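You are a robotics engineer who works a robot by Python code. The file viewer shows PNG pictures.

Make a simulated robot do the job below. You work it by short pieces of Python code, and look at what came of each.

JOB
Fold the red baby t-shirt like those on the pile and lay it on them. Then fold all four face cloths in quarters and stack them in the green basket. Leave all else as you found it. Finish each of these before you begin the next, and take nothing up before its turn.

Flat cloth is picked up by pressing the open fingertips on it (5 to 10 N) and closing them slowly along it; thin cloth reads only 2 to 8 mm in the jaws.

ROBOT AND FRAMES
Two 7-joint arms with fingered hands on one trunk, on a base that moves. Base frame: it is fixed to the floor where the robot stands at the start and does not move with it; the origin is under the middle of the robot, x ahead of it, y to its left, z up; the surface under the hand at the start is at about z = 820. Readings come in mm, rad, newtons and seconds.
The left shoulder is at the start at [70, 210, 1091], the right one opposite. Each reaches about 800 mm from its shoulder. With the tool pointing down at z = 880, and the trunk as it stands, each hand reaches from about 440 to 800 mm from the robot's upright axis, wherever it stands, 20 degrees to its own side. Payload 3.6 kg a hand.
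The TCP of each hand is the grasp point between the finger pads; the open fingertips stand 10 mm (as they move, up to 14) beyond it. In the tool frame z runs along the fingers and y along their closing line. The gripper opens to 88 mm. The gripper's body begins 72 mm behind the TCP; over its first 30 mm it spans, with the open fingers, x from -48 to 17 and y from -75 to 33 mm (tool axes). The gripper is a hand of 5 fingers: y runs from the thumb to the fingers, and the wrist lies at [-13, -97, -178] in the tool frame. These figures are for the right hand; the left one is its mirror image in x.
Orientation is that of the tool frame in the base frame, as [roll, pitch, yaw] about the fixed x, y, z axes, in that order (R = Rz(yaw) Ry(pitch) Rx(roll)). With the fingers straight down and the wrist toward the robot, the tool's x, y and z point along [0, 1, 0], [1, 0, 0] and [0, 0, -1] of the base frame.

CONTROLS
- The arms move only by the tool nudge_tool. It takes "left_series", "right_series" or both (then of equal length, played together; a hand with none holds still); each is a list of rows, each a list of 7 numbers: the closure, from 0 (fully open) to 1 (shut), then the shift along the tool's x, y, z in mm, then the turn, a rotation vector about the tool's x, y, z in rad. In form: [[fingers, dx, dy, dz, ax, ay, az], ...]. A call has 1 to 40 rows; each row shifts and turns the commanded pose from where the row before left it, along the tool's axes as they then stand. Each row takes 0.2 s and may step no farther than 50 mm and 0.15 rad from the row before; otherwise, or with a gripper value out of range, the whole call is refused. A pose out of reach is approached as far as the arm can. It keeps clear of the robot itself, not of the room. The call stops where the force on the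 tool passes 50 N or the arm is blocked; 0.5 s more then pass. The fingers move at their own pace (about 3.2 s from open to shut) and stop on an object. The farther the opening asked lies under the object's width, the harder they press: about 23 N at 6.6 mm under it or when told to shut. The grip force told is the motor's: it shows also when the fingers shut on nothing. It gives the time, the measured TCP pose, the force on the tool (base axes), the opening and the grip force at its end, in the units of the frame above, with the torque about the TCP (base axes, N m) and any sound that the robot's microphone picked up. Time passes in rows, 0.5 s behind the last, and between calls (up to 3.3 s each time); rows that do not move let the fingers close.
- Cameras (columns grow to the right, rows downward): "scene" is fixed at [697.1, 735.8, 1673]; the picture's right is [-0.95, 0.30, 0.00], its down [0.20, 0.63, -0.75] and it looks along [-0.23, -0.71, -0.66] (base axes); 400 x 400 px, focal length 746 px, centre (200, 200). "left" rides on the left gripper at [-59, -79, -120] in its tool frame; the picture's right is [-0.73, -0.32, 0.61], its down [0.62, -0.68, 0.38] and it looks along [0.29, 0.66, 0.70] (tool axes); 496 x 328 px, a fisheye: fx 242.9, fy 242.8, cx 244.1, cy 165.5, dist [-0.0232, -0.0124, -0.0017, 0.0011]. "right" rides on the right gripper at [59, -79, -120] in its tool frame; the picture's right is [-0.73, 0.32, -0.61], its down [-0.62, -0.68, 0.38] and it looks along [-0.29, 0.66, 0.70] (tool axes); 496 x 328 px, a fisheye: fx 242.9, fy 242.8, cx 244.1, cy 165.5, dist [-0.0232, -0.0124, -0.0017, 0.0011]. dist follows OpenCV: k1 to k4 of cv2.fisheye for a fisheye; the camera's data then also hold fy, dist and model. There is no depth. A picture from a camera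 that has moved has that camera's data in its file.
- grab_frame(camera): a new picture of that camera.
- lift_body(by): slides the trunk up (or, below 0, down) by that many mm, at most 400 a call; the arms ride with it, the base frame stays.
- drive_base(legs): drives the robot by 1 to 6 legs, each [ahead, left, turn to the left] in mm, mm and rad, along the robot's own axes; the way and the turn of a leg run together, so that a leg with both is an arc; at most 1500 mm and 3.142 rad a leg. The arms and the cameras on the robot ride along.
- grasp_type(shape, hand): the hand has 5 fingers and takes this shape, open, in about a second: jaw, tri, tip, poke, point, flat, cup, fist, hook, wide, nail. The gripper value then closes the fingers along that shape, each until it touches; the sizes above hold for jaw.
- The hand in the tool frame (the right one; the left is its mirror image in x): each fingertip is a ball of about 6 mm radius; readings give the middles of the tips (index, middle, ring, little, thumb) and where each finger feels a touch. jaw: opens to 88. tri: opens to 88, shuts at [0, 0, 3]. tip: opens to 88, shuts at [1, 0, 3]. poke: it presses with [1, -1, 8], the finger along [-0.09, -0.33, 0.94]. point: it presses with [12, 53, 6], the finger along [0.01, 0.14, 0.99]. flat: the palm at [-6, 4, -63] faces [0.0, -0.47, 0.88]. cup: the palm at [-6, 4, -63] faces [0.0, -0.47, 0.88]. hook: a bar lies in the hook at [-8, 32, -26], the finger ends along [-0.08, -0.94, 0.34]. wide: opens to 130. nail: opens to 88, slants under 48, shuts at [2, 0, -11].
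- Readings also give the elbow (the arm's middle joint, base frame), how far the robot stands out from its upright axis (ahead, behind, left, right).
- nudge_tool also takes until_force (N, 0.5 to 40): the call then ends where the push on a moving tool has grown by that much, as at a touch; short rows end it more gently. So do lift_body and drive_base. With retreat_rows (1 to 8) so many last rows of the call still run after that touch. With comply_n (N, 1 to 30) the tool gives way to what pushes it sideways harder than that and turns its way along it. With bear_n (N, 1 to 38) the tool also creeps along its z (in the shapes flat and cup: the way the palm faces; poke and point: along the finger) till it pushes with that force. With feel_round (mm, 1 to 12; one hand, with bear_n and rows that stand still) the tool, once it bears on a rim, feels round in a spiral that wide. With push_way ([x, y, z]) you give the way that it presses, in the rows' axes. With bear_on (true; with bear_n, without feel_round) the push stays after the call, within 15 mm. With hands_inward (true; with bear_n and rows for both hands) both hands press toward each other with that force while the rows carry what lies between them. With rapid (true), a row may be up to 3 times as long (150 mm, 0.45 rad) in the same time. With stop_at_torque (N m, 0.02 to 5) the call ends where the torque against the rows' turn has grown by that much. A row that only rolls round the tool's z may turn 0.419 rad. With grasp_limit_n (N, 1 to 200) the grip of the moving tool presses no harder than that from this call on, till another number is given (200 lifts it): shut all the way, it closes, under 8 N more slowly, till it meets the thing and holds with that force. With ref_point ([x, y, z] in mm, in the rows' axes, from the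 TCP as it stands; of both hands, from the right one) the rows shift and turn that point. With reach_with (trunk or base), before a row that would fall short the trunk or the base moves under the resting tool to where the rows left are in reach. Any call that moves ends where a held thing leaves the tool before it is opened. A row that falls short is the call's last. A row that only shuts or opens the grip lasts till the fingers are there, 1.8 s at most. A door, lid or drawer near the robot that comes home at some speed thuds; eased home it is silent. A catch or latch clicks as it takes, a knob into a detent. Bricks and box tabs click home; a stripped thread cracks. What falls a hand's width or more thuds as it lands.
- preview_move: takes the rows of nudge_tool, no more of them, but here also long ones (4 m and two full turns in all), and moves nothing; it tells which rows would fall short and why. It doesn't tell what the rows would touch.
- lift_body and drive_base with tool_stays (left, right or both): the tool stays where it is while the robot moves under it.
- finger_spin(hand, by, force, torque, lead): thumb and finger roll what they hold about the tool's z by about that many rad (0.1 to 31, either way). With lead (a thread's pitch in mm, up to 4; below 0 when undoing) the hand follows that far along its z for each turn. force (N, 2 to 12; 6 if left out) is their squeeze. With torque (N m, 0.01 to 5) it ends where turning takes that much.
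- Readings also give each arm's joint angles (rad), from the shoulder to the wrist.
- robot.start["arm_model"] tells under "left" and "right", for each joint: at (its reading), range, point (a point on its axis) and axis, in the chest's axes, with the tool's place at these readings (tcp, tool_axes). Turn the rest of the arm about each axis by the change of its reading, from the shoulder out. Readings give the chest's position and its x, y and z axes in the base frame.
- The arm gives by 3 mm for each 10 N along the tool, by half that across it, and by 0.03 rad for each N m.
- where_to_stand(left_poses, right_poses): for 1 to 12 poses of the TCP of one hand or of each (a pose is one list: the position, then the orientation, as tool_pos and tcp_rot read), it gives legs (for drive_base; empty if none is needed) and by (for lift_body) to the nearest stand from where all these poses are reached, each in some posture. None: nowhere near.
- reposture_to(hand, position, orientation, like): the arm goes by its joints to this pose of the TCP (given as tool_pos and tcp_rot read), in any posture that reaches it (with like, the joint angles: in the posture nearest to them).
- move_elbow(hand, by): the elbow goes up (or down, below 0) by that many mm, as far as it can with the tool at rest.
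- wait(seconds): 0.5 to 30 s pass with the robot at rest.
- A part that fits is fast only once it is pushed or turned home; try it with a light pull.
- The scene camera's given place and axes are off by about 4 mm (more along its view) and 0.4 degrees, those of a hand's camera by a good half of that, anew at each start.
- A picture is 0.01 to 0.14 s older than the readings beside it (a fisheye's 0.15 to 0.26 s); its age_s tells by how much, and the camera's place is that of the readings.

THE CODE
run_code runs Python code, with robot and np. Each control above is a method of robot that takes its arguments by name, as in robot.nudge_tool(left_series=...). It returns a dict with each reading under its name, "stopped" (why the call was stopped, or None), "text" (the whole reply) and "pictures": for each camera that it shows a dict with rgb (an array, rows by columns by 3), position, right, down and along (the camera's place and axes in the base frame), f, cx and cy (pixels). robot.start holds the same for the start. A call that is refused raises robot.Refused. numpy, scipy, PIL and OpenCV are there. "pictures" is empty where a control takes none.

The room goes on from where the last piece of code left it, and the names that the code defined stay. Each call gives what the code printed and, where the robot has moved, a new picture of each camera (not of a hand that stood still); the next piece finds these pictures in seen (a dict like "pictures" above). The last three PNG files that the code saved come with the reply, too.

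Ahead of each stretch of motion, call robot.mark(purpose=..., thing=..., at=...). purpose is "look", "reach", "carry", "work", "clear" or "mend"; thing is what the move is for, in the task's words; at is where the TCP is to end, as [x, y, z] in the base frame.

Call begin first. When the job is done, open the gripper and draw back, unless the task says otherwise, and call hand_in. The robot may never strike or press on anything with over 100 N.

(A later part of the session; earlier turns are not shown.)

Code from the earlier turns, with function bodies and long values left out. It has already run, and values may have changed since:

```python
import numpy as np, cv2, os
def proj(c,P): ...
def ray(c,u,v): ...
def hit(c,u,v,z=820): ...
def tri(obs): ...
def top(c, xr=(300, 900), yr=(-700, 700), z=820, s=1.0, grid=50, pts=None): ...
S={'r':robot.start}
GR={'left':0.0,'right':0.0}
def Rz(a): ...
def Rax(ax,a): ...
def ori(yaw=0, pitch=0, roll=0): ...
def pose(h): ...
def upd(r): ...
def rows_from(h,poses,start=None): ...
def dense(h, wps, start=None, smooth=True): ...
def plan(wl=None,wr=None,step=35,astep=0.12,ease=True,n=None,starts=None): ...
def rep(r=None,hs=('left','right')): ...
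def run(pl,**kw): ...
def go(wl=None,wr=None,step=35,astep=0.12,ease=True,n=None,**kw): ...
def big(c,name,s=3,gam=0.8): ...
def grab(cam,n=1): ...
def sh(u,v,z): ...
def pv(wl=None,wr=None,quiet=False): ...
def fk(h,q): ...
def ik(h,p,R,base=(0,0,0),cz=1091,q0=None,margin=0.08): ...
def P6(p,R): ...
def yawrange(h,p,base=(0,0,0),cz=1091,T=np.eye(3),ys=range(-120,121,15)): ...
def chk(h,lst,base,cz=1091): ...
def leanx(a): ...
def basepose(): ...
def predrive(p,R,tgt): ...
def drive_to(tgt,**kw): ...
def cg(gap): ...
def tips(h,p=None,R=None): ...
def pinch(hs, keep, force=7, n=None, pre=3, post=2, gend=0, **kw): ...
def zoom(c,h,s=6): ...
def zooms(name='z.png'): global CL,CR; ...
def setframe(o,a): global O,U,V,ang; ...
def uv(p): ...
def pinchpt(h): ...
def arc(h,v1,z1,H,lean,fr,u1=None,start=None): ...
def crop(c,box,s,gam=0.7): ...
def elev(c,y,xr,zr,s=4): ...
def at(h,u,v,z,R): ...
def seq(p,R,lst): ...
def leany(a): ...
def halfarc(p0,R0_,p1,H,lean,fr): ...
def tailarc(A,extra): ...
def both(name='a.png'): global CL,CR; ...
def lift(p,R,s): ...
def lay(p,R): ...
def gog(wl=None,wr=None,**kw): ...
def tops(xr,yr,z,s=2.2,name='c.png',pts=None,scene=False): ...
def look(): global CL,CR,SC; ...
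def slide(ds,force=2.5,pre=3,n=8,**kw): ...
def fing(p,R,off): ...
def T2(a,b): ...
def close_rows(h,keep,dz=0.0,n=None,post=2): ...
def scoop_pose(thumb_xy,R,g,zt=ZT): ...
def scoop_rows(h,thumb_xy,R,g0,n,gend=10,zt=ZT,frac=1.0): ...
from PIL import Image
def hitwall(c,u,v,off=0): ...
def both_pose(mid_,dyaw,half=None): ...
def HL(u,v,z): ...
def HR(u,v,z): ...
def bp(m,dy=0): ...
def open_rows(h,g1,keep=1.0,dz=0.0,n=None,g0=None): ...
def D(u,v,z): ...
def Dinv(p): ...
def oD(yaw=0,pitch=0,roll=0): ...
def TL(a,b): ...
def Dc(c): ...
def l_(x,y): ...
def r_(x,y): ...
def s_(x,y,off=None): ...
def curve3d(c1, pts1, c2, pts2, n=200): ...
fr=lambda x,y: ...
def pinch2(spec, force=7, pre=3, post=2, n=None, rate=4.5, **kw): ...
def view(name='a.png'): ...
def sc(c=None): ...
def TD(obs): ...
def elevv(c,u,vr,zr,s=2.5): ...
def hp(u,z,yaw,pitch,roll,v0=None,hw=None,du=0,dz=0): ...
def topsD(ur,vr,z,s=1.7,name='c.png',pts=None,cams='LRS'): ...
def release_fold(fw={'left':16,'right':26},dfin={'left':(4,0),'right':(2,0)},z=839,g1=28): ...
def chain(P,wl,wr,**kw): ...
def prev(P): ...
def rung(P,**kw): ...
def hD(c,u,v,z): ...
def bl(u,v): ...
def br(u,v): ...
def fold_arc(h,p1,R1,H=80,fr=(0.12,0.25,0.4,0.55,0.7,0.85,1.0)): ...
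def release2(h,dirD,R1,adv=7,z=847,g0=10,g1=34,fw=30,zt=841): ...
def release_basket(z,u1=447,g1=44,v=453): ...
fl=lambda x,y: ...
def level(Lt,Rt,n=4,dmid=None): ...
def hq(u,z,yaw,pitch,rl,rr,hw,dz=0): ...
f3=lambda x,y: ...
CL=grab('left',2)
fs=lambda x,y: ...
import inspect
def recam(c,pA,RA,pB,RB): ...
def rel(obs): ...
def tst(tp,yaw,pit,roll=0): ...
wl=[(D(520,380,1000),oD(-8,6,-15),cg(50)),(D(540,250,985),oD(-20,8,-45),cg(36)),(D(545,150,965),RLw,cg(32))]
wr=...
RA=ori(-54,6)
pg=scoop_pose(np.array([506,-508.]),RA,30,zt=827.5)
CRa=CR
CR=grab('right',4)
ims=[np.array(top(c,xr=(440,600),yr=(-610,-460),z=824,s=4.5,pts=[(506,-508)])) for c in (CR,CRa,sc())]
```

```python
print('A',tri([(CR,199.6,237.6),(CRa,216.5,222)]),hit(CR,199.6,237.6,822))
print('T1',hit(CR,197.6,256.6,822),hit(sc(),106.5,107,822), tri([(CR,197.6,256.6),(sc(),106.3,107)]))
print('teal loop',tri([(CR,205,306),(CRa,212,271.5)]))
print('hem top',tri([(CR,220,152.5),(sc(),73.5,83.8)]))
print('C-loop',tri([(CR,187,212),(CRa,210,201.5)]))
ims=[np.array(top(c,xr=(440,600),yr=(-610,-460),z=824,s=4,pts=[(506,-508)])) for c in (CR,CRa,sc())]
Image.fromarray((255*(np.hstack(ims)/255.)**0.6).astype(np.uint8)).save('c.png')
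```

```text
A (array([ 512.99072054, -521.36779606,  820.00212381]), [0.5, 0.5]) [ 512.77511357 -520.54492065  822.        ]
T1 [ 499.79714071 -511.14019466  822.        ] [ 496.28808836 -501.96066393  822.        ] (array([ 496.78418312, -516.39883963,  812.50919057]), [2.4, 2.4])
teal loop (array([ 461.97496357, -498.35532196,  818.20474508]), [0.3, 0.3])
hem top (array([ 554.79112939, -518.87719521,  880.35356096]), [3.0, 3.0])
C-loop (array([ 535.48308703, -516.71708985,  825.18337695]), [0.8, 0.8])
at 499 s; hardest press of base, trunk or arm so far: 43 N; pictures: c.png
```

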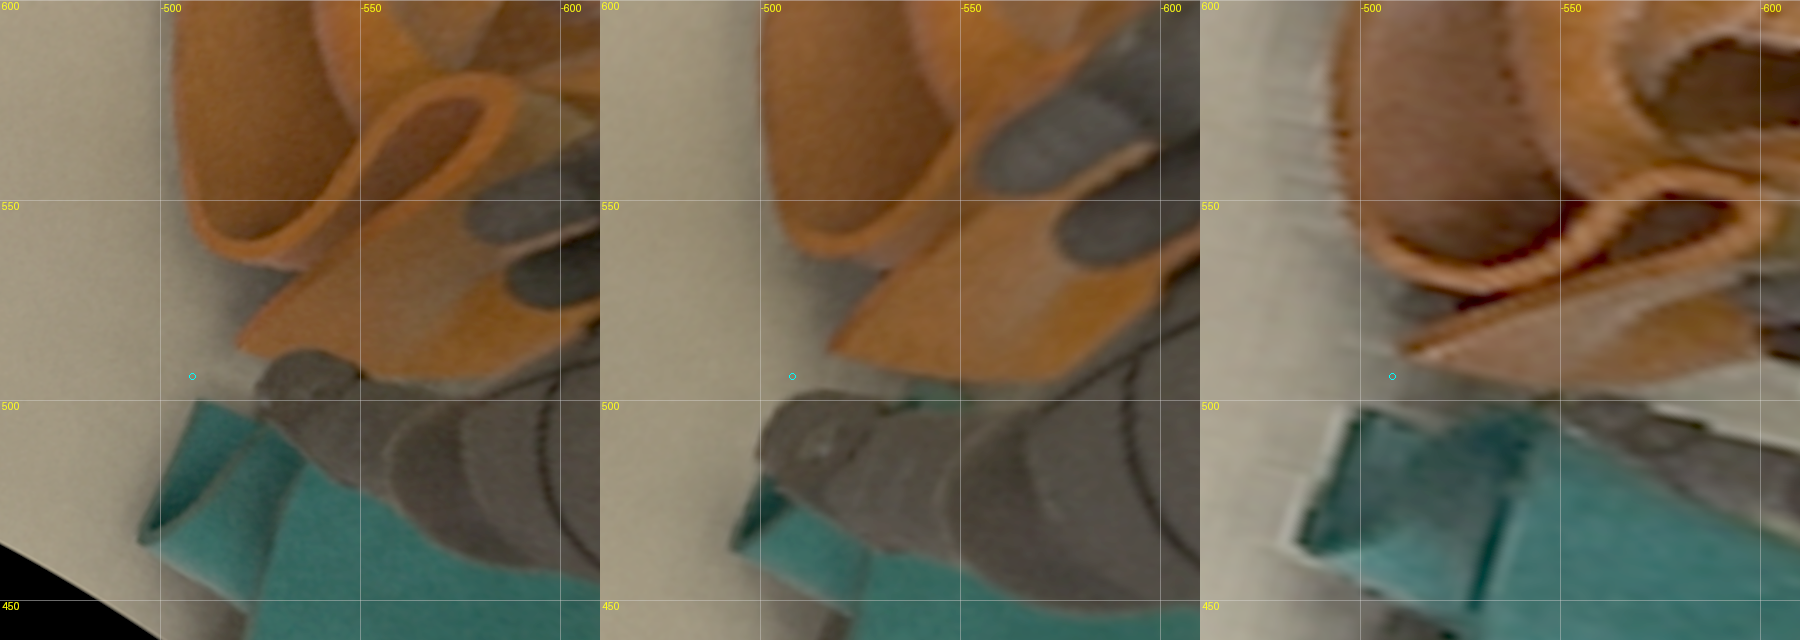

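```python
for roll in (0,8):
  for pit in (0,8,16):
    out=[]
    for yaw in (-62,-68,-74,-80,-88):
        R=ori(yaw,pit,roll); q=scoop_pose(np.array([514,-509.]),R,24,zt=827.5)
        t=pv(None,[(q+[0,6,25],R,None),(q,R,None),(q+[0,30,40],R,None)],quiet=True); out.append((yaw,'ok' if t.startswith('every') else 'X'))
    print(roll,pit,out)
```

```text
0 0 [(-62, 'ok'), (-68, 'ok'), (-74, 'ok'), (-80, 'ok'), (-88, 'X')]
0 8 [(-62, 'ok'), (-68, 'X'), (-74, 'X'), (-80, 'X'), (-88, 'X')]
0 16 [(-62, 'X'), (-68, 'X'), (-74, 'X'), (-80, 'X'), (-88, 'X')]
8 0 [(-62, 'ok'), (-68, 'ok'), (-74, 'ok'), (-80, 'ok'), (-88, 'X')]
8 8 [(-62, 'ok'), (-68, 'ok'), (-74, 'X'), (-80, 'X'), (-88, 'X')]
8 16 [(-62, 'X'), (-68, 'X'), (-74, 'X'), (-80, 'X'), (-88, 'X')]
at 499 s; hardest press of base, trunk or arm so far: 43 N; pictures: scene
```

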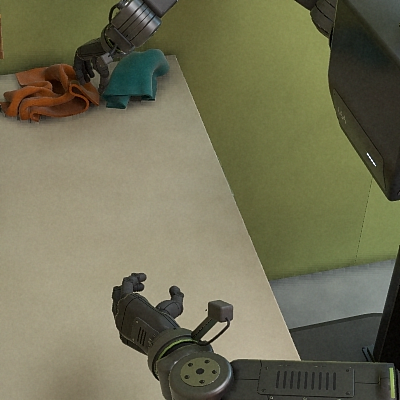

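```python
RA=ori(-75,2); pg=scoop_pose(np.array([514.5,-509.]),RA,25,zt=828.0); print(pg)
gog(None,[(pg+[0,1,24],ori(-72,3),cg(26)),(pg,RA,cg(25))],step=14)
CR=grab('right',2); a=crop(CR,(130,100,330,320),4,0.55)
r=pinch2({'right':dict(keep=-0.3)},force=6,grasp_limit_n=12)
CR=grab('right',3); b=crop(CR,(130,100,330,320),4,0.55)
Image.fromarray(np.hstack([np.array(a),np.array(b)])).save('a.png'); print(S['r']['right_elbow'],S['r']['stands out'])
```

```text
[ 519.26717021 -526.79132144  830.64442234]
t 500.3 stopped: None
  right [519.8, -526.8, 834.6] [ 3.1  -0.01  0.26] F [-0.4, -1.0, 8.5] gap 24.8 grip 0.1
   right joints allow a turn about the tool's z of: [0.349, -2.967] | hardest press of base, trunk or arm so far: 43 N | stops so far: 1
t 504.8 stopped: None
  right [519.0, -524.3, 833.9] [ 3.1  -0.01  0.26] F [-1.2, -1.3, 5.3] gap 8.0 grip 11.8
   left_mean force: [4.09, 0.3, 0.66] | right_mean force: [-0.49, -1.88, 5.87] | right joints allow a turn about the tool's z of: [0.349, -2.967] | hardest press of base, trunk or arm so far: 43 N | stops so far: 1
right [[4.9, 9.6, 1.9], [-8.4, 8.9, 2.3], [-23.4, 6.3, 0.0], [-34.5, 8.2, -10.2], [2.4, 2.2, -1.0]]
[249.0, -554.0, 1142.0] [550.0, 270.0, 550.0, 550.0]
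at 505 s; hardest press of base, trunk or arm so far: 43 N; pictures: scene, right, a.png
```

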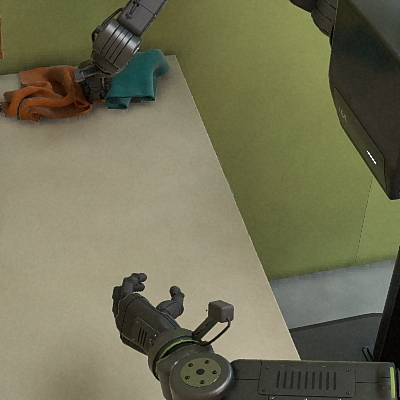

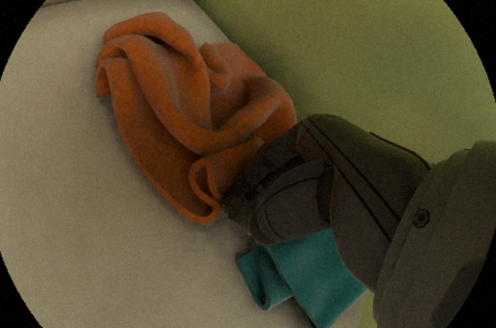

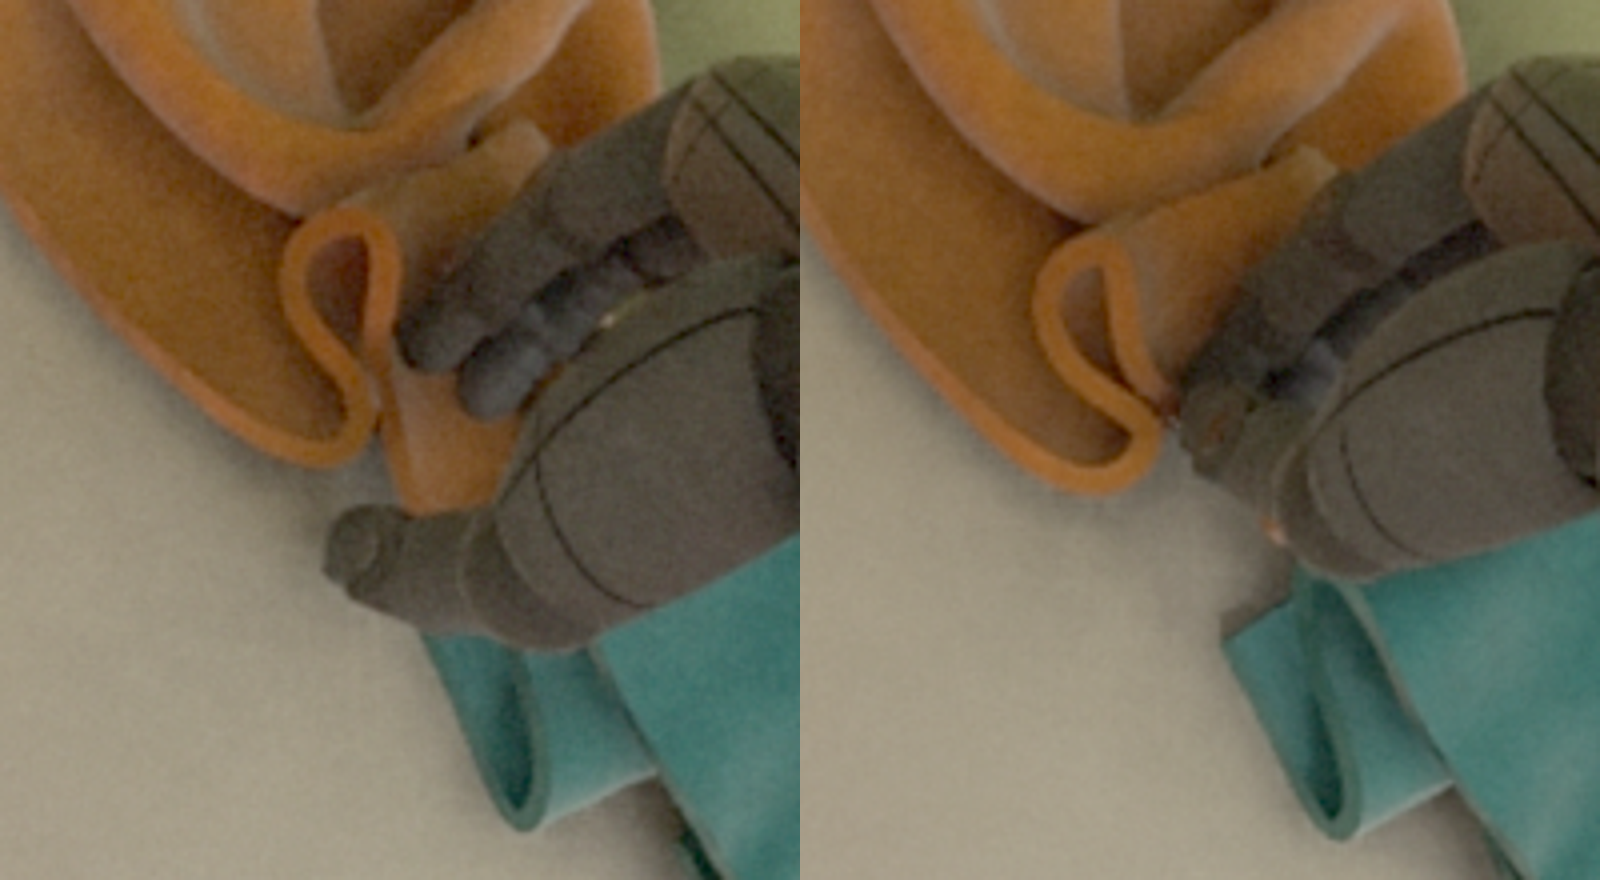

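```python
robot.mark(purpose='carry',thing='orange face cloth to the middle of the dresser',at=[float(x) for x in D(590,-75,1200)])
gog(None,[(np.array([519,-520,850.]),ori(-72,2),1.0),(np.array([522,-505,872.]),ori(-62,3),1.0)],step=14)
CR=grab('right',3); SC=grab('scene',2); b=crop(CR,(130,100,330,320),4,0.55); a=crop(SC,(30,20,160,163),880/143,0.6)
Image.fromarray(np.hstack([np.array(a)[:879],np.array(b)[:879]])).save('a.png'); print(S['r']['right_fingertips'])
```

```text
t 506.3 stopped: stopped in row 5 (right hand): the held thing left the tool; the commanded pose is now the measured one
  right [521.3, -507.0, 867.1] [3.09 0.   0.47] F [-0.5, -0.3, -0.3] gap 0.0 grip 7.9
   right joints allow a turn about the tool's z of: [0.175, -2.793] | hardest press of base, trunk or arm so far: 43 N | stops so far: 1 | stopped in row 5 (right hand): the held thing left the tool; the commanded pose is now the measured one
[[5.0, 7.0, 4.0], [-9.1, 4.2, 3.6], [-23.2, 1.8, 0.4], [-36.1, 1.9, -9.4], [0.3, -3.9, 2.9]]
at 506 s; hardest press of base, trunk or arm so far: 43 N; pictures: scene, right, a.png
```

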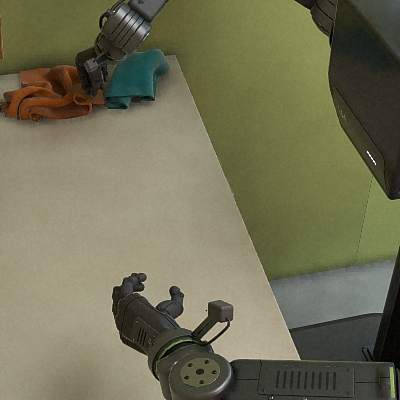

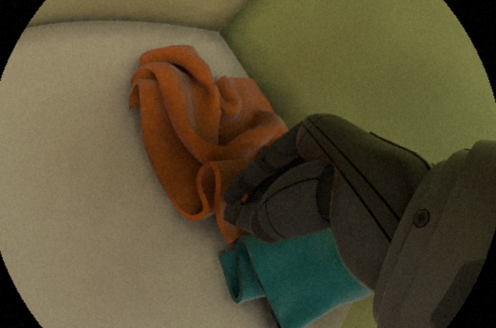

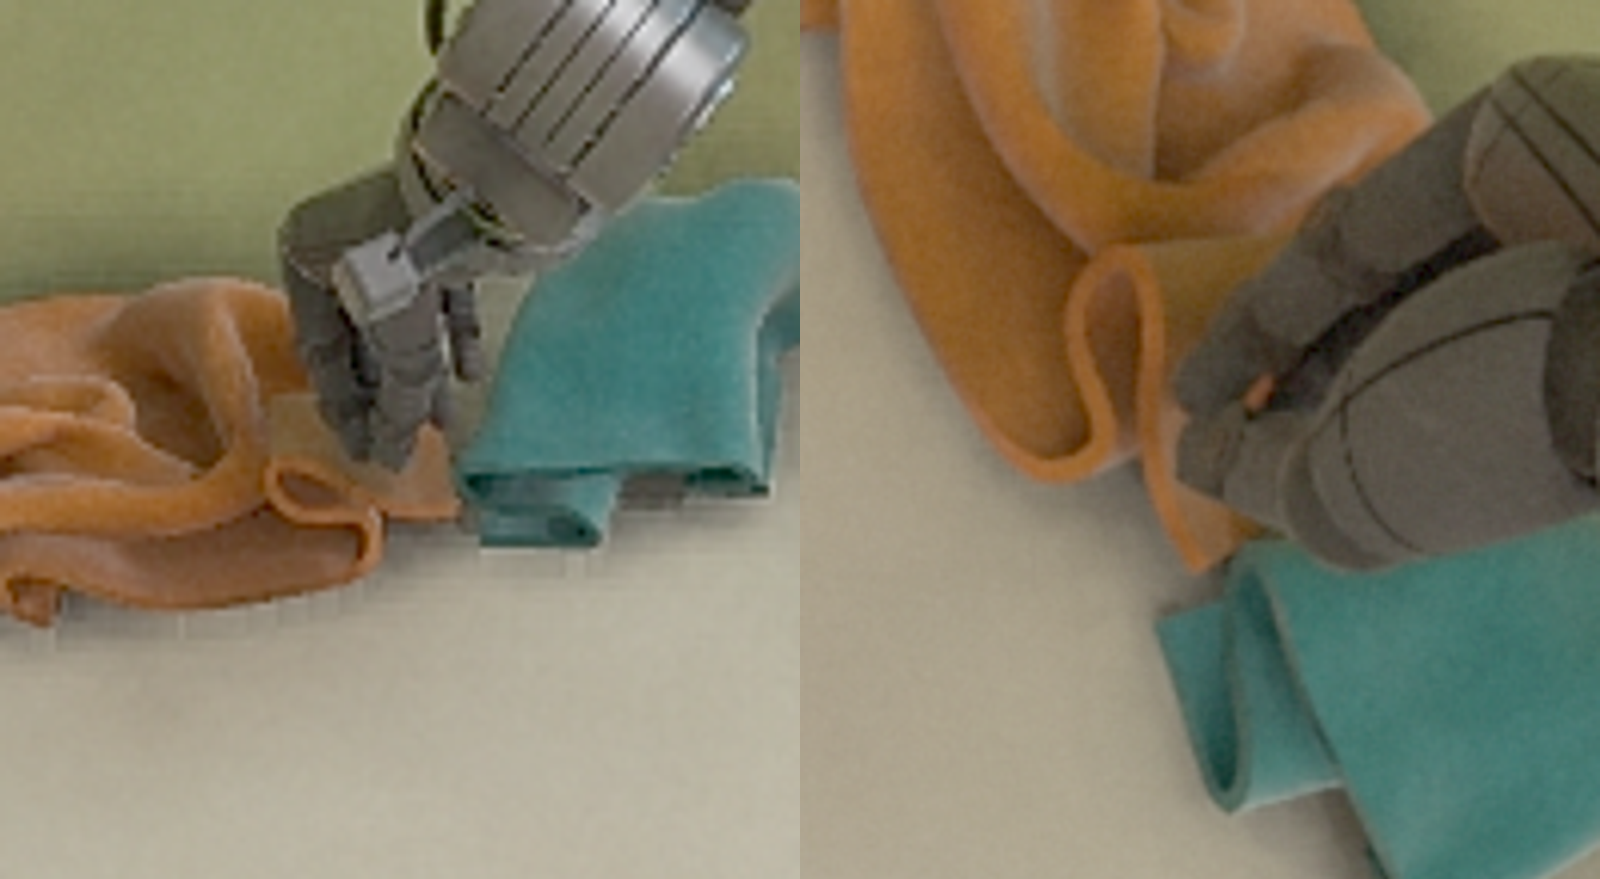

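```python
GR['right']=1.0
CR=grab('right',6); SC=grab('scene',6)
print('tip',hit(CR,229.5,242.5,824),hit(sc(),104.3,104,824),tri([(CR,229.5,242.5),(sc(),104.3,104)]))
ims=[np.array(top(c,xr=(440,600),yr=(-610,-460),z=824,s=4)) for c in (CR,sc())]
Image.fromarray((255*(np.hstack(ims)/255.)**0.6).astype(np.uint8)).save('c.png')
# hem in the vertical plane y=-520
for px in [(229.5,242.5),(222,228),(218,215),(217,200),(218,180),(210,162.5),(199,178),(203,200),(193,219)]:
    d=ray(CR,*px); c=np.array(CR['position']); t=(-520-c[1])/d[1]; print(px,(c+d*t).round(1))
for px in [(104.3,104),(97,104),(92,102),(86,98.5),(76,96),(73.5,99),(80,104),(90,104),(91,110)]:
    s_=sc(); d=ray(s_,*px); c=np.array(s_['position']); t=(-512-c[1])/d[1]; print(px,(c+d*t).round(1))
```

```text
tip [ 498.46693939 -520.11244936  824.        ] [ 498.70010675 -510.68948118  824.        ] (array([ 495.65013708, -529.26077393,  811.3424298 ]), [0.2, 0.2])
(229.5, 242.5) [ 498.5 -520.   824.2]
(222, 228) [ 512.2 -520.   826.1]
(218, 215) [ 523.1 -520.   830.7]
(217, 200) [ 533.7 -520.   839.4]
(218, 180) [ 545.8 -520.   852.2]
(210, 162.5) [ 559.4 -520.   854.3]
(199, 178) [ 555.4 -520.   834. ]
(203, 200) [ 539.3 -520.   823.8]
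(193, 219) [ 529.5 -520.   795.3]
(104.3, 104) [ 498.5 -512.   823.1]
(97, 104) [ 513.1 -512.   826.1]
(92, 102) [ 522.5 -512.   832.8]
(86, 98.5) [ 533.5 -512.   843.4]
(76, 96) [ 552.3 -512.   853.1]
(73.5, 99) [ 557.9 -512.   847.2]
(80, 104) [ 546.6 -512.   833.1]
(90, 104) [ 526.9 -512.   829. ]
(91, 110) [ 526.3 -512.   814.4]
at 506 s; hardest press of base, trunk or arm so far: 43 N; pictures: c.png
```

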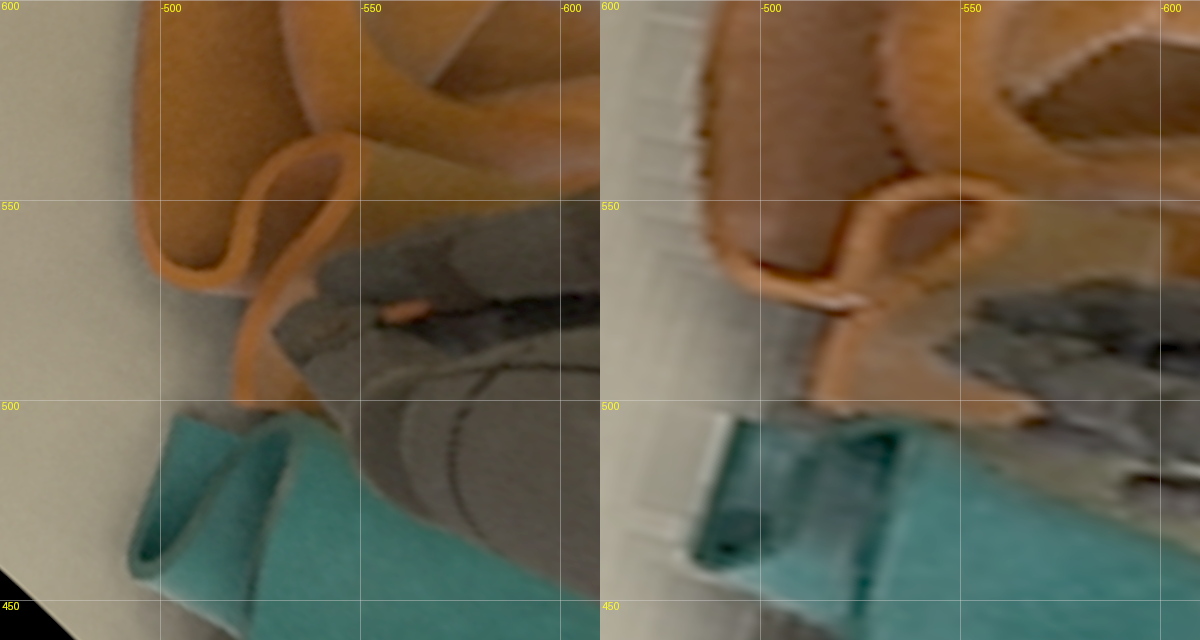

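```python
B=basepose(); print(B)
for cz in (1093,1140,1180,1220):
    print('cz',cz)
    for yaw,pit in [(-75,12),(-85,12),(-85,16)]:
        R=ori(yaw,pit); q=scoop_pose(np.array([515,-508.]),R,30,zt=827)
        qq,e,a,pts=ik('right',q,R,B,cz,q0=np.array(S['r']['right_joint angles']))
        print('   ',yaw,pit,'err %.1f %.3f'%(e,a),qq.round(2),pts[3].round())
```

```text
[ 56.         -67.2         -3.72422567]
cz 1093
    -75 12 err 14.8 0.114 [ 2.01  1.05 -2.49  1.85  0.89 -1.33  2.2 ] [ 257. -549. 1144.]
    -85 12 err 23.2 0.173 [ 1.99  1.   -2.49  1.77  1.02 -1.33  2.28] [ 270. -541. 1146.]
    -85 16 err 28.7 0.218 [ 1.98  1.   -2.49  1.77  0.98 -1.33  2.29] [ 272. -540. 1144.]
cz 1140
    -75 12 err 7.6 0.062 [ 1.87  0.98 -2.49  1.81  0.83 -1.33  2.33] [ 281. -537. 1173.]
    -85 12 err 14.4 0.114 [ 1.86  0.93 -2.49  1.72  0.98 -1.33  2.39] [ 293. -529. 1175.]
    -85 16 err 20.3 0.161 [ 1.84  0.92 -2.49  1.72  0.95 -1.33  2.4 ] [ 295. -527. 1172.]
cz 1180
    -75 12 err 2.1 0.017 [ 1.74  0.9  -2.49  1.75  0.8  -1.33  2.43] [ 302. -524. 1194.]
    -85 12 err 7.6 0.062 [ 1.74  0.86 -2.49  1.66  0.96 -1.33  2.49] [ 313. -515. 1195.]
    -85 16 err 13.8 0.112 [ 1.73  0.85 -2.49  1.65  0.93 -1.33  2.5 ] [ 315. -513. 1192.]
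cz 1220
    -75 12 err 0.0 0.000 [ 1.59  0.87 -2.41  1.66  0.74 -1.33  2.48] [ 311. -516. 1202.]
    -85 12 err 1.2 0.010 [ 1.62  0.78 -2.49  1.58  0.93 -1.33  2.57] [ 331. -499. 1210.]
    -85 16 err 7.5 0.061 [ 1.61  0.77 -2.49  1.57  0.91 -1.33  2.58] [ 333. -496. 1207.]
at 506 s; hardest press of base, trunk or arm so far: 43 N; pictures: none, as the robot has not moved
```

```python
robot.mark(purpose='mend',thing='corner of the orange face cloth, gripped anew',at=[515.,-532.,832.])
for yaw,pit,rl in [(-66,8,4),(-64,9,4),(-62,9,4),(-60,9,4)]:
    RA=ori(yaw,pit,rl); pg=scoop_pose(np.array([505.5,-509.5]),RA,36,zt=828.0)
    w=[(pg+[2,14,38],ori(yaw+3,pit-4,rl),cg(22)),(pg+[0,2,30],ori(yaw+1,pit-2,rl),cg(36)),(pg+[0,0,14],RA,cg(36)),(pg,RA,cg(36))]
    t=pv(None,w,quiet=True); print(yaw,pit,pg.round(1),t[:60])
    if t.startswith('every'): break
gog(None,w,n=10,ease=False)
CR=grab('right',2); a=crop(CR,(130,100,330,320),4,0.55); a.save('a.png'); print(S['r']['right_fingertips'], tips('right'))
```

```text
-66 8 [ 514.9 -531.   833.3] every row is in reach
t 508.9 stopped: None
  right [514.8, -530.5, 834.0] [ 3.   -0.07  0.43] F [-0.4, 0.0, 2.6] gap 35.4 grip 0.0
   right joints allow a turn about the tool's z of: [0.349, -1.222] | hardest press of base, trunk or arm so far: 43 N | stops so far: 1
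[[5.0, 24.5, 3.1], [-10.1, 23.8, 3.2], [-23.0, 24.4, 0.1], [-35.8, 26.2, -9.8], [0.1, -24.0, 2.0]] [[ 529.55039297 -550.91849437  834.60909341]
 [ 515.56953156 -556.53278828  833.37409613]
 [ 503.72923072 -562.10935116  835.63002664]
 [ 491.65559117 -568.08089199  844.77649743]
 [ 505.48618616 -508.91505823  828.7699751 ]]
at 509 s; hardest press of base, trunk or arm so far: 43 N; pictures: scene, right, a.png
```

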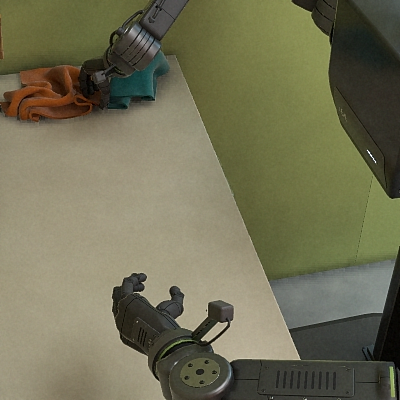

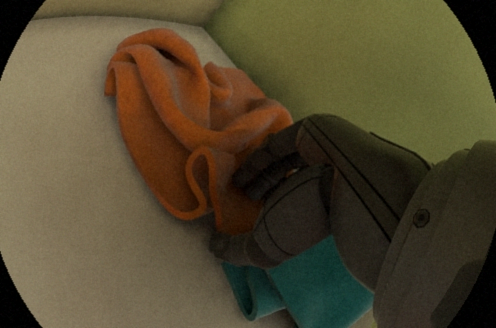

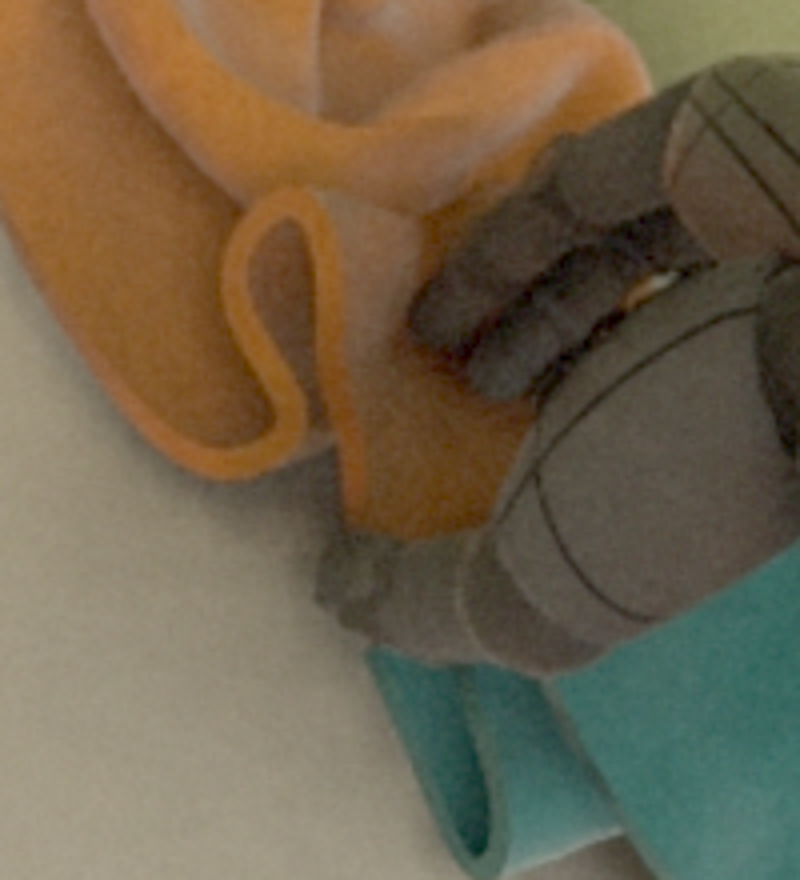

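```python
r=pinch2({'right':dict(keep=-0.2)},force=7,grasp_limit_n=12)
CR=grab('right',3); a=crop(CR,(130,100,330,320),4,0.55); a.save('a.png')
```

```text
t 512.7 stopped: None
  right [514.4, -528.5, 832.8] [ 3.   -0.07  0.43] F [-0.2, -1.7, 7.3] gap 11.7 grip 12.0
   left_mean force: [4.11, 0.35, 0.65] | right_mean force: [-0.15, -2.63, 8.41] | right joints allow a turn about the tool's z of: [0.349, -1.222] | hardest press of base, trunk or arm so far: 43 N | stops so far: 1
right [[5.3, 13.4, 3.7], [-10.3, 10.6, 1.8], [-23.1, 6.6, -0.7], [-36.1, 9.0, -9.1], [1.3, -1.9, -1.8]]
at 513 s; hardest press of base, trunk or arm so far: 43 N; pictures: scene, right, a.png
```

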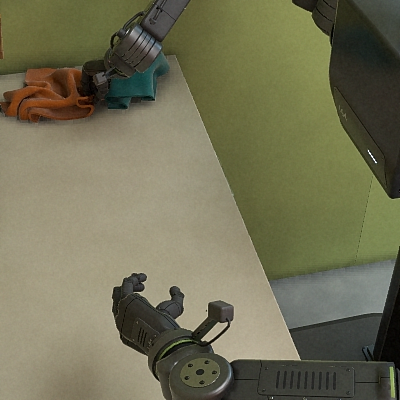

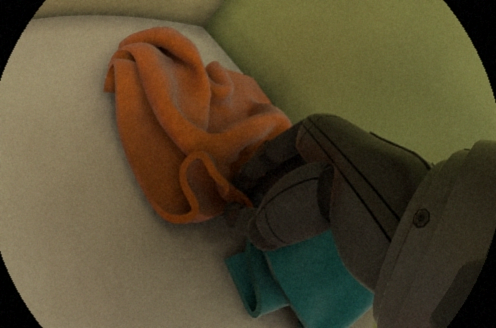

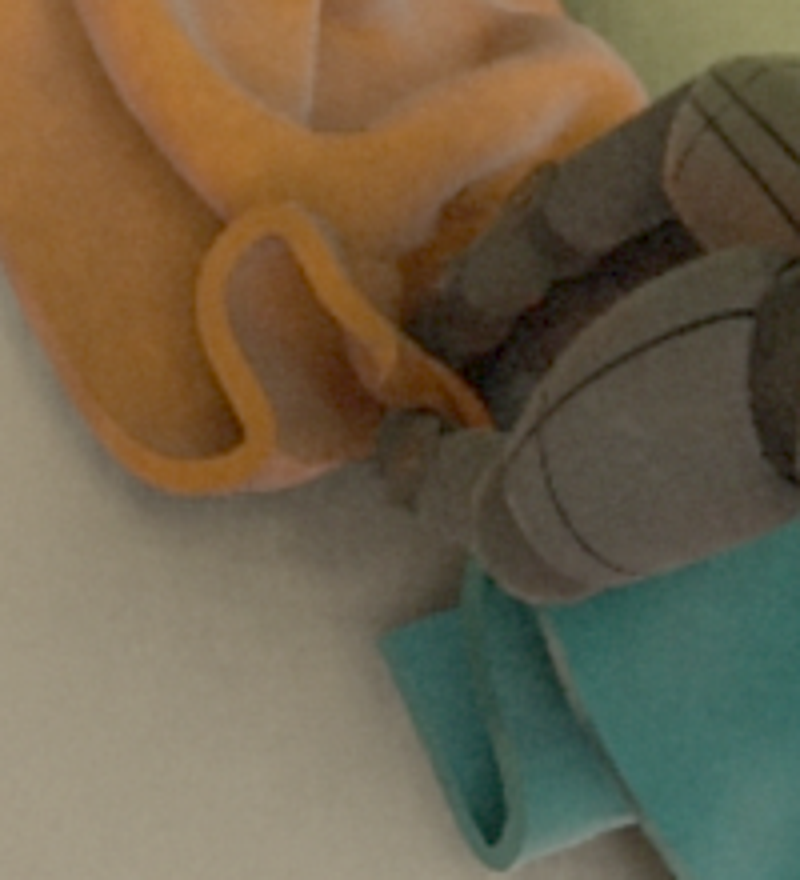

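```python
import linecache
ks=sorted([k for k in linecache.cache if k.startswith('code')],key=lambda s:int(s[4:]))
p,R=pose('right')
wr=[(p+[1,6,22],ori(-62,6,4),None),(np.array([522,-490,895.]),ori(-50,6,2),None),(np.array([538,-420,975.]),ori(-28,10),None),(np.array([556,-310,1075.]),ori(-5,20),None),(np.array([574,-195,1160.]),ori(10,30),None),(D(590,-75,1200),oD(25,34),None)]
robot.mark(purpose='carry',thing='orange face cloth, hung by a corner',at=[float(v) for v in wr[-1][0]])
gog(None,wr,step=35)
look(); view('a.png'); big(CL,'b.png',3,0.7)
```

```text
t 517.3 stopped: None
  right [583.7, -114.6, 1196.6] [ 2.55 -0.    1.94] F [-0.5, -0.7, -1.8] gap 9.9 grip 12.0
   right joints allow a turn about the tool's z of: [2.094, -1.92] | hardest press of base, trunk or arm so far: 43 N | stops so far: 1
at 519 s; hardest press of base, trunk or arm so far: 43 N; pictures: scene, right, b.png
```

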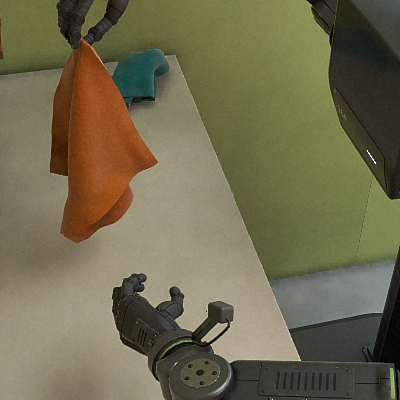

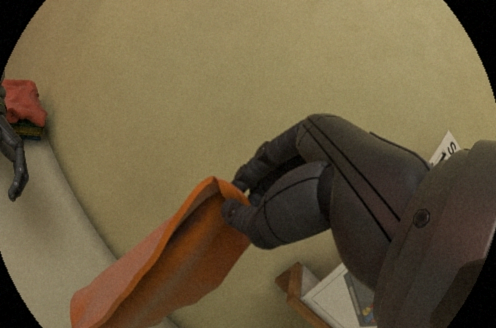

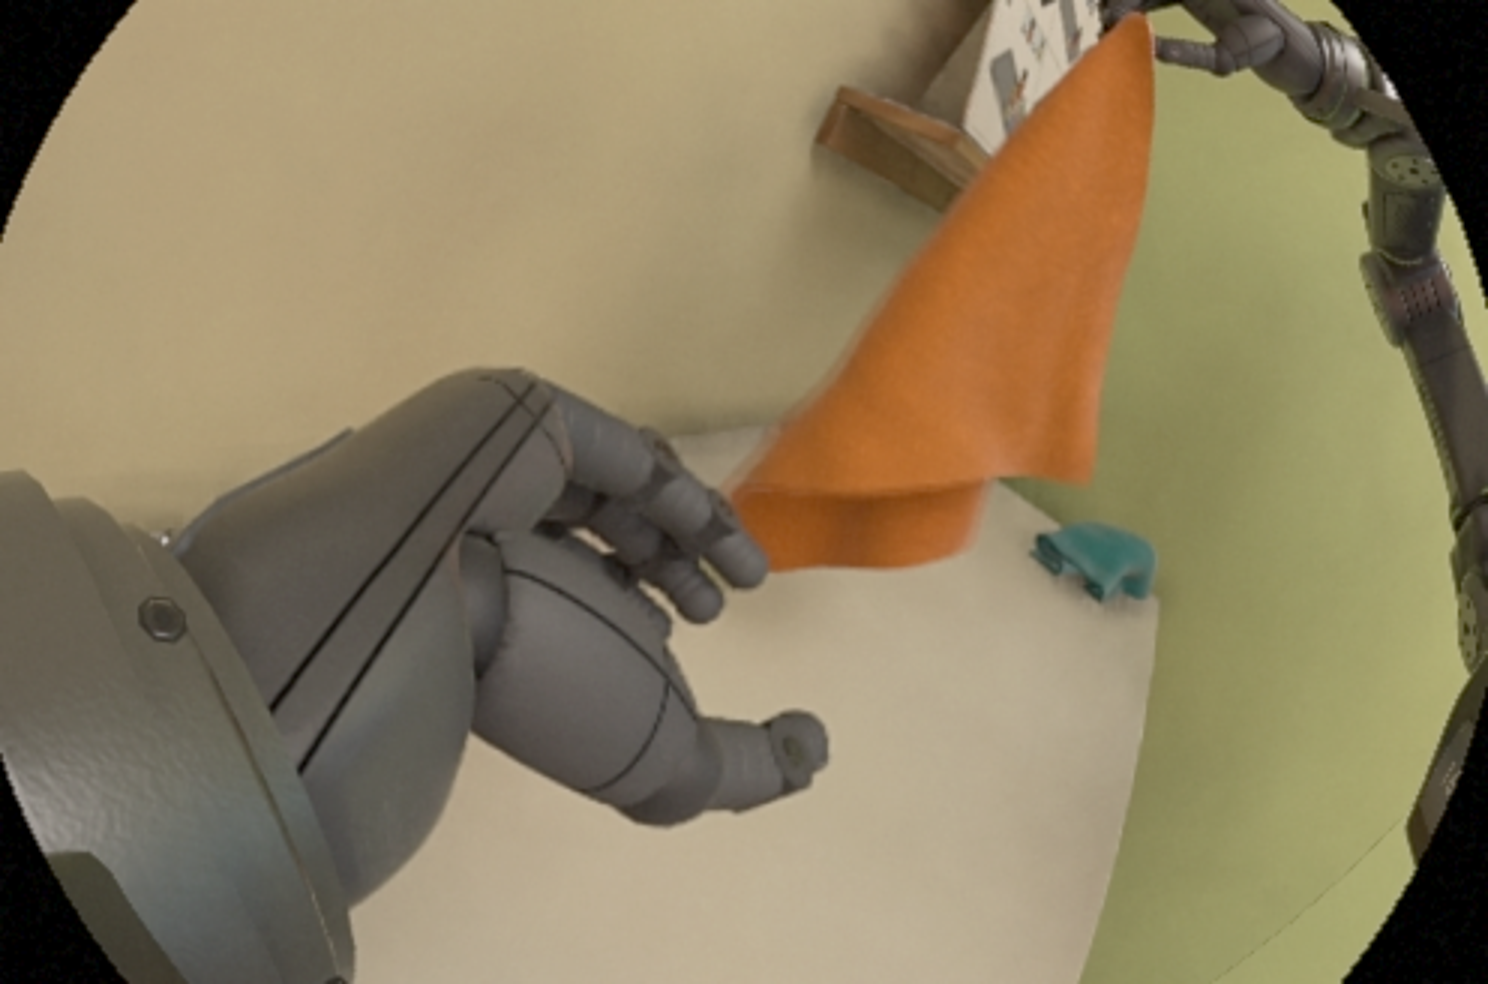

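```python
r=upd(robot.wait(seconds=0.6))
CL=grab('left',1); SC=grab('scene',2); CR=grab('right',1)
a=crop(CL,(220,0,420,220),4,0.6); b=crop(SC,(20,20,220,260),880/240,0.6); c=crop(CR,(50,128,290,328),880/200,0.6)
Image.fromarray(np.hstack([np.array(a)[:879],np.array(b)[:879],np.array(c)[:879]])).save('a.png')
print(a.size,b.size)
```

```text
(800, 880) (733, 880)
at 524 s; hardest press of base, trunk or arm so far: 43 N; pictures: scene
```

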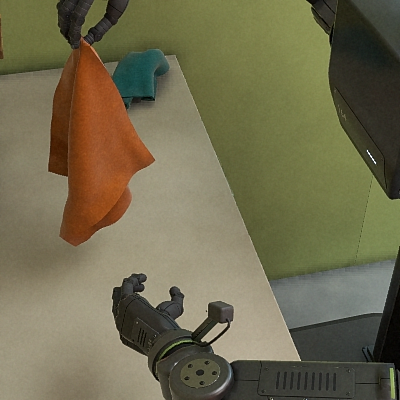

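```python
Image.fromarray(np.hstack([np.array(a)[:879],np.array(b)[:879]])).save('a.png'); c.save('b.png')
```

```text
at 524 s; hardest press of base, trunk or arm so far: 43 N; pictures: a.png, b.png
```

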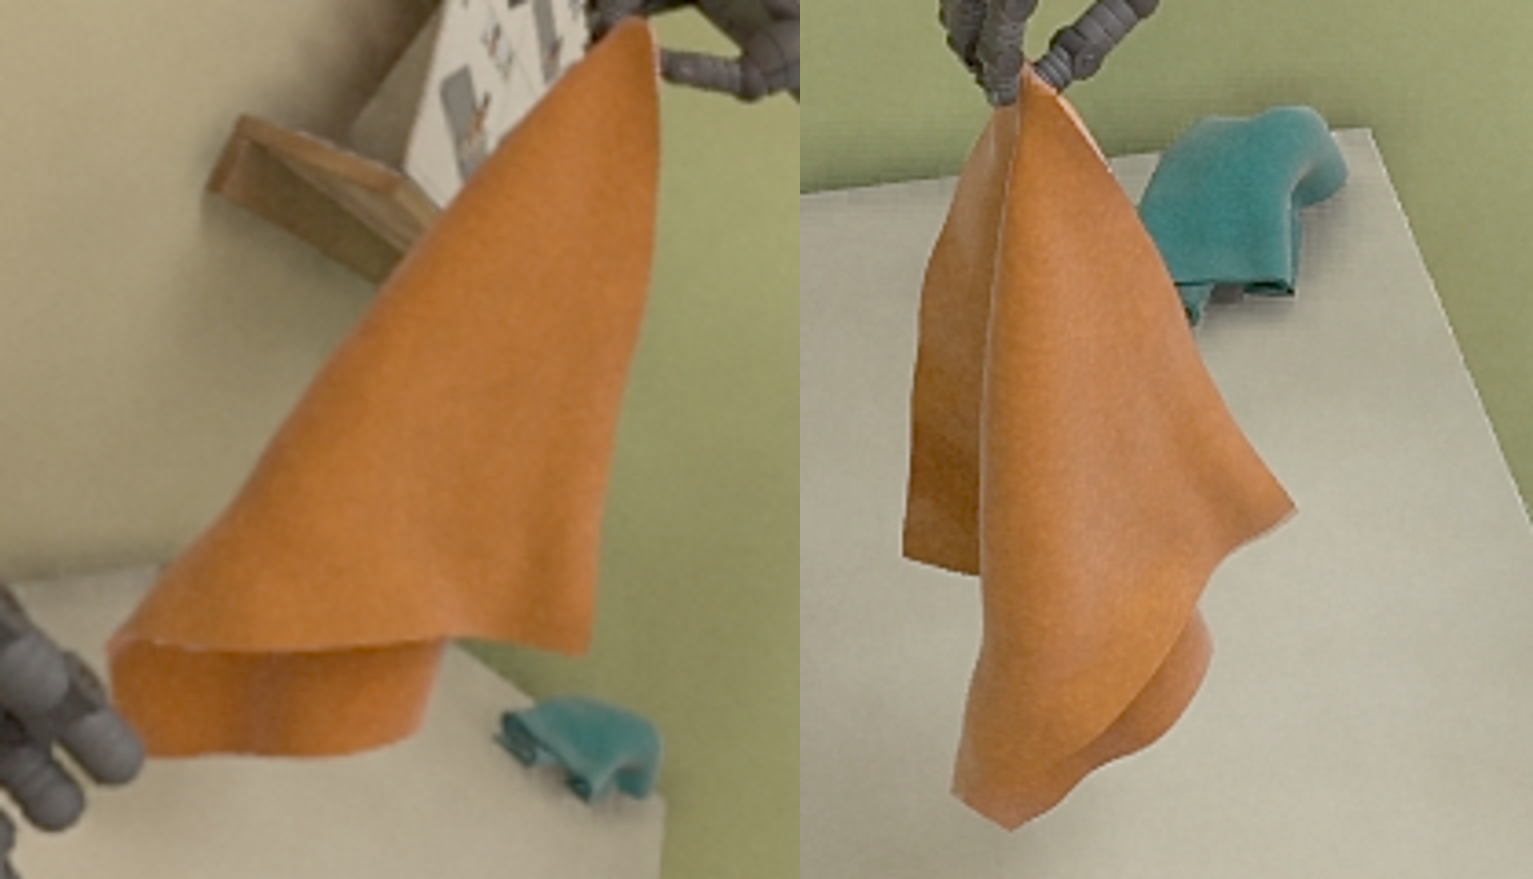

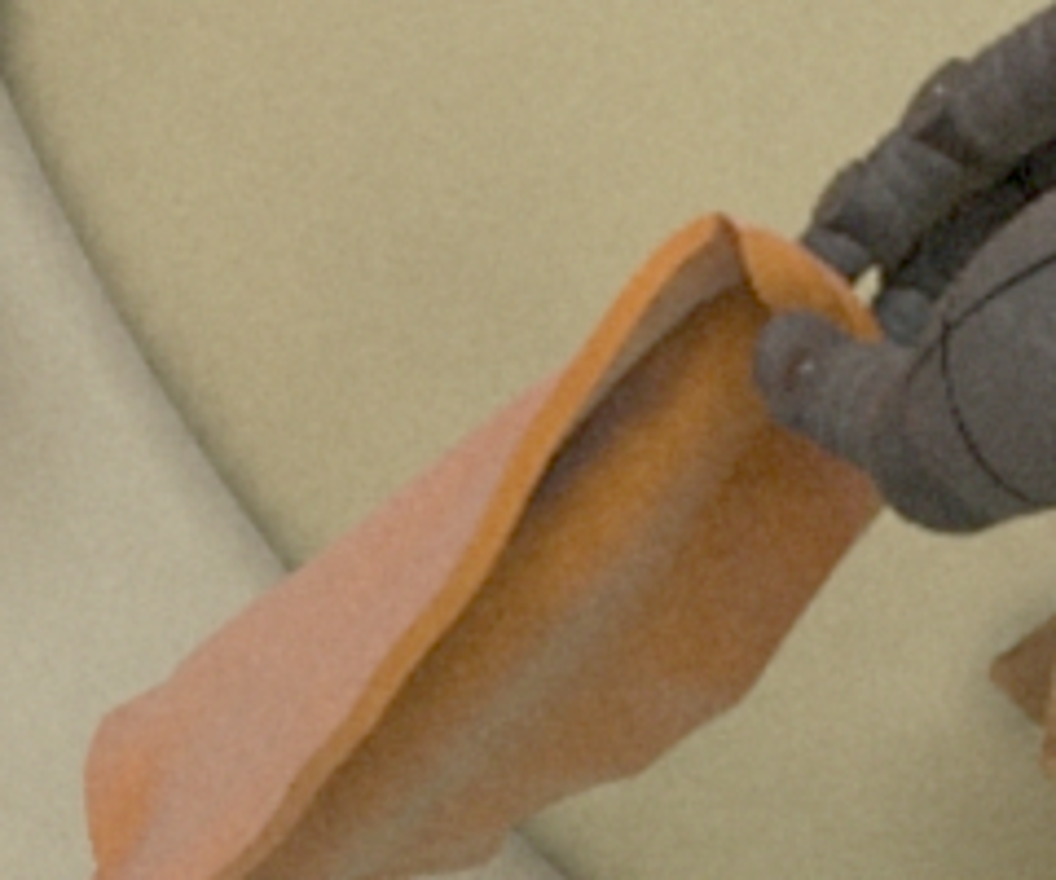

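```python
fl=lambda x,y:(220+x/4,y/4); fs=lambda x,y:(20+(x-800)/(880/240),20+y/(880/240))
Lc,e=tri([(CL,*fl(588,653)),(sc(),*fs(1298,511))]); print(Lc,e, np.linalg.norm(Lc-pose('right')[0]))
print('bottom edge',curve3d(CL,[fl(588,653),fl(520,645),fl(450,638),fl(380,645),fl(280,652),fl(150,642)],sc(),[fs(1298,511),fs(1235,550),fs(1205,590),fs(1170,660),fs(1110,725),fs(1060,765)]))
print('side edge',curve3d(CL,[fl(588,653),fl(598,560),fl(612,440),fl(640,320),fl(658,180)],sc(),[fs(1298,511),fs(1250,450),fs(1205,370),fs(1170,275),fs(1110,170)]))
```

```text
[ 495.82168567 -102.16675114  992.13322065] [0.4, 0.4] 222.70058997222046
[367. 163.] [[496.0, -102.0, 992.0]]
[350. 161.] [[518.0, -102.0, 980.0]]
[332. 160.] [[540.0, -86.0, 972.0]]
[315. 161.] [[557.0, -67.0, 962.0]]
[290. 163.] [[583.0, -57.0, 944.0]]
[258. 160.] []
bottom edge None
[367. 163.] [[496.0, -107.0, 991.0]]
[370. 140.] [[510.0, -103.0, 1021.0], [507.0, -257.0, 1005.0], [507.0, -262.0, 1005.0]]
[373. 110.] [[526.0, -113.0, 1059.0], [528.0, -230.0, 1060.0]]
[380.  80.] [[535.0, -60.0, 1094.0], [536.0, -71.0, 1096.0], [539.0, -141.0, 1105.0]]
[384.  45.] [[545.0, -21.0, 1126.0], [552.0, -96.0, 1147.0]]
side edge None
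at 524 s; hardest press of base, trunk or arm so far: 43 N; pictures: none, as the robot has not moved
```

```python
pr,Rr=pose('right'); A=-65
pr1=pr+[0,0,0]; Rr1=Rz(A)@Rr
Lp=pr1+Rz(A)@(Lc-pr); dv=Rz(A)@np.array([1.,0,0]); print(Lp,dv)
Rg=ori(90+A,8,-68); tg=Lp+dv*25+[0,0,7]; pre=tg-dv*85+[0,0,8]
print(Rg.round(2),pre,tg)
print(pv([(pre,Rg,cg(34)),(tg,Rg,cg(34))],[(pr1,Rr1,None),(pr1,Rr1,None)],quiet=True))
robot.mark(purpose='reach',thing='second corner of the orange face cloth',at=[float(v) for v in tg])
gog([(pre,Rg,cg(34))],[(pr1,Rr1,None)],step=25,astep=0.085)
r=upd(robot.wait(seconds=1.0))
CL=grab('left',1); SC=grab('scene',2); CR=grab('right',1)
a=crop(CL,(170,60,390,280),4,0.6); b=crop(SC,(20,60,220,300),880/240,0.6)
Image.fromarray(np.hstack([np.array(a)[:879],np.array(b)[:879]])).save('a.png')
```

```text
[558.71083203 -30.51706286 992.13322065] [ 0.42261826 -0.90630779  0.        ]
[[-0.04  0.9   0.44]
 [ 0.39  0.42 -0.82]
 [-0.92  0.14 -0.37]] [ 533.35373632   23.86140436 1007.13322065] [569.27628857 -53.17475754 999.13322065]
left hand would fall short: row 1, 2 (row 1: joint 3, 4, 5 at its end (1 is at the shoulder); short by 12.0 mm and 0.122 rad; another posture of the arm reaches the last pose; with reach_with the robot looks for a place from which the rows are in reach)
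NOT MOVED: left hand would fall short: row 1 (row 1: joint 3, 4, 5 at its end (1 is at the shoulder); short by 12.0 mm and 0.122 rad; the last pose is in reach with the trunk moved by 50.0 mm; with reach_with the robot looks for a place from which the rows are in reach)
Traceback (most recent call last):
  File "code216", line 8, in <module>
    gog([(pre,Rg,cg(34))],[(pr1,Rr1,None)],step=25,astep=0.085)
    ~~~^^^^^^^^^^^^^^^^^^^^^^^^^^^^^^^^^^^^^^^^^^^^^^^^^^^^^^^^
  File "code52", line 5, in gog
    print('NOT MOVED:',t); raise RuntimeError('out of reach')
                           ^^^^^^^^^^^^^^^^^^^^^^^^^^^^^^^^^^
RuntimeError: out of reach
at 525 s; hardest press of base, trunk or arm so far: 43 N; pictures: scene
```

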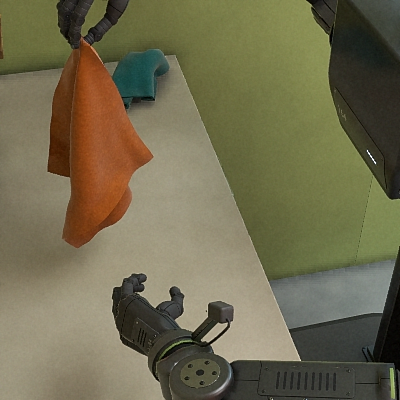

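```python
for A,dx,dy,dyaw in [(-65,50,0,0),(-75,40,0,0),(-75,50,10,-10),(-85,30,0,0),(-85,50,0,-8),(-95,30,0,0)]:
    pr1=pr+[dx,dy,0]; Rr1=Rz(A)@Rr
    Lp=pr1+Rz(A)@(Lc-pr); dv=Rz(A)@np.array([1.,0,0])
    Rg=ori(90+A+dyaw,8,-68); tg=Lp+dv*25+[0,0,7]; pre=tg-dv*85+[0,0,8]
    print(A,dx,dy,dyaw,pv([(pre,Rg,cg(34)),(tg,Rg,cg(34))],[(pr1,Rr1,None),(pr1,Rr1,None)],quiet=True)[:130])
```

```text
-65 50 0 0 every row is in reach
-75 40 0 0 right hand would fall short: row 1, 2 (row 1: the arm would meet the robot's body; short by 4.0 mm and 0.14 rad; no clear posture 
-75 50 10 -10 right hand would fall short: row 1, 2 (row 1: the arm would meet the robot's body; short by 7.0 mm and 0.175 rad; no clear posture
-85 30 0 0 right hand would fall short: row 1, 2 (row 1: the arm would meet the robot's body; short by 6.0 mm and 0.314 rad; no clear posture
-85 50 0 -8 right hand would fall short: row 1, 2 (row 1: the arm would meet the robot's body; short by 11.0 mm and 0.332 rad; no clear postur
-95 30 0 0 right hand would fall short: row 1, 2 (row 1: the arm would meet the robot's body; short by 9.0 mm and 0.489 rad; no clear posture
at 525 s; hardest press of base, trunk or arm so far: 43 N; pictures: scene
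```

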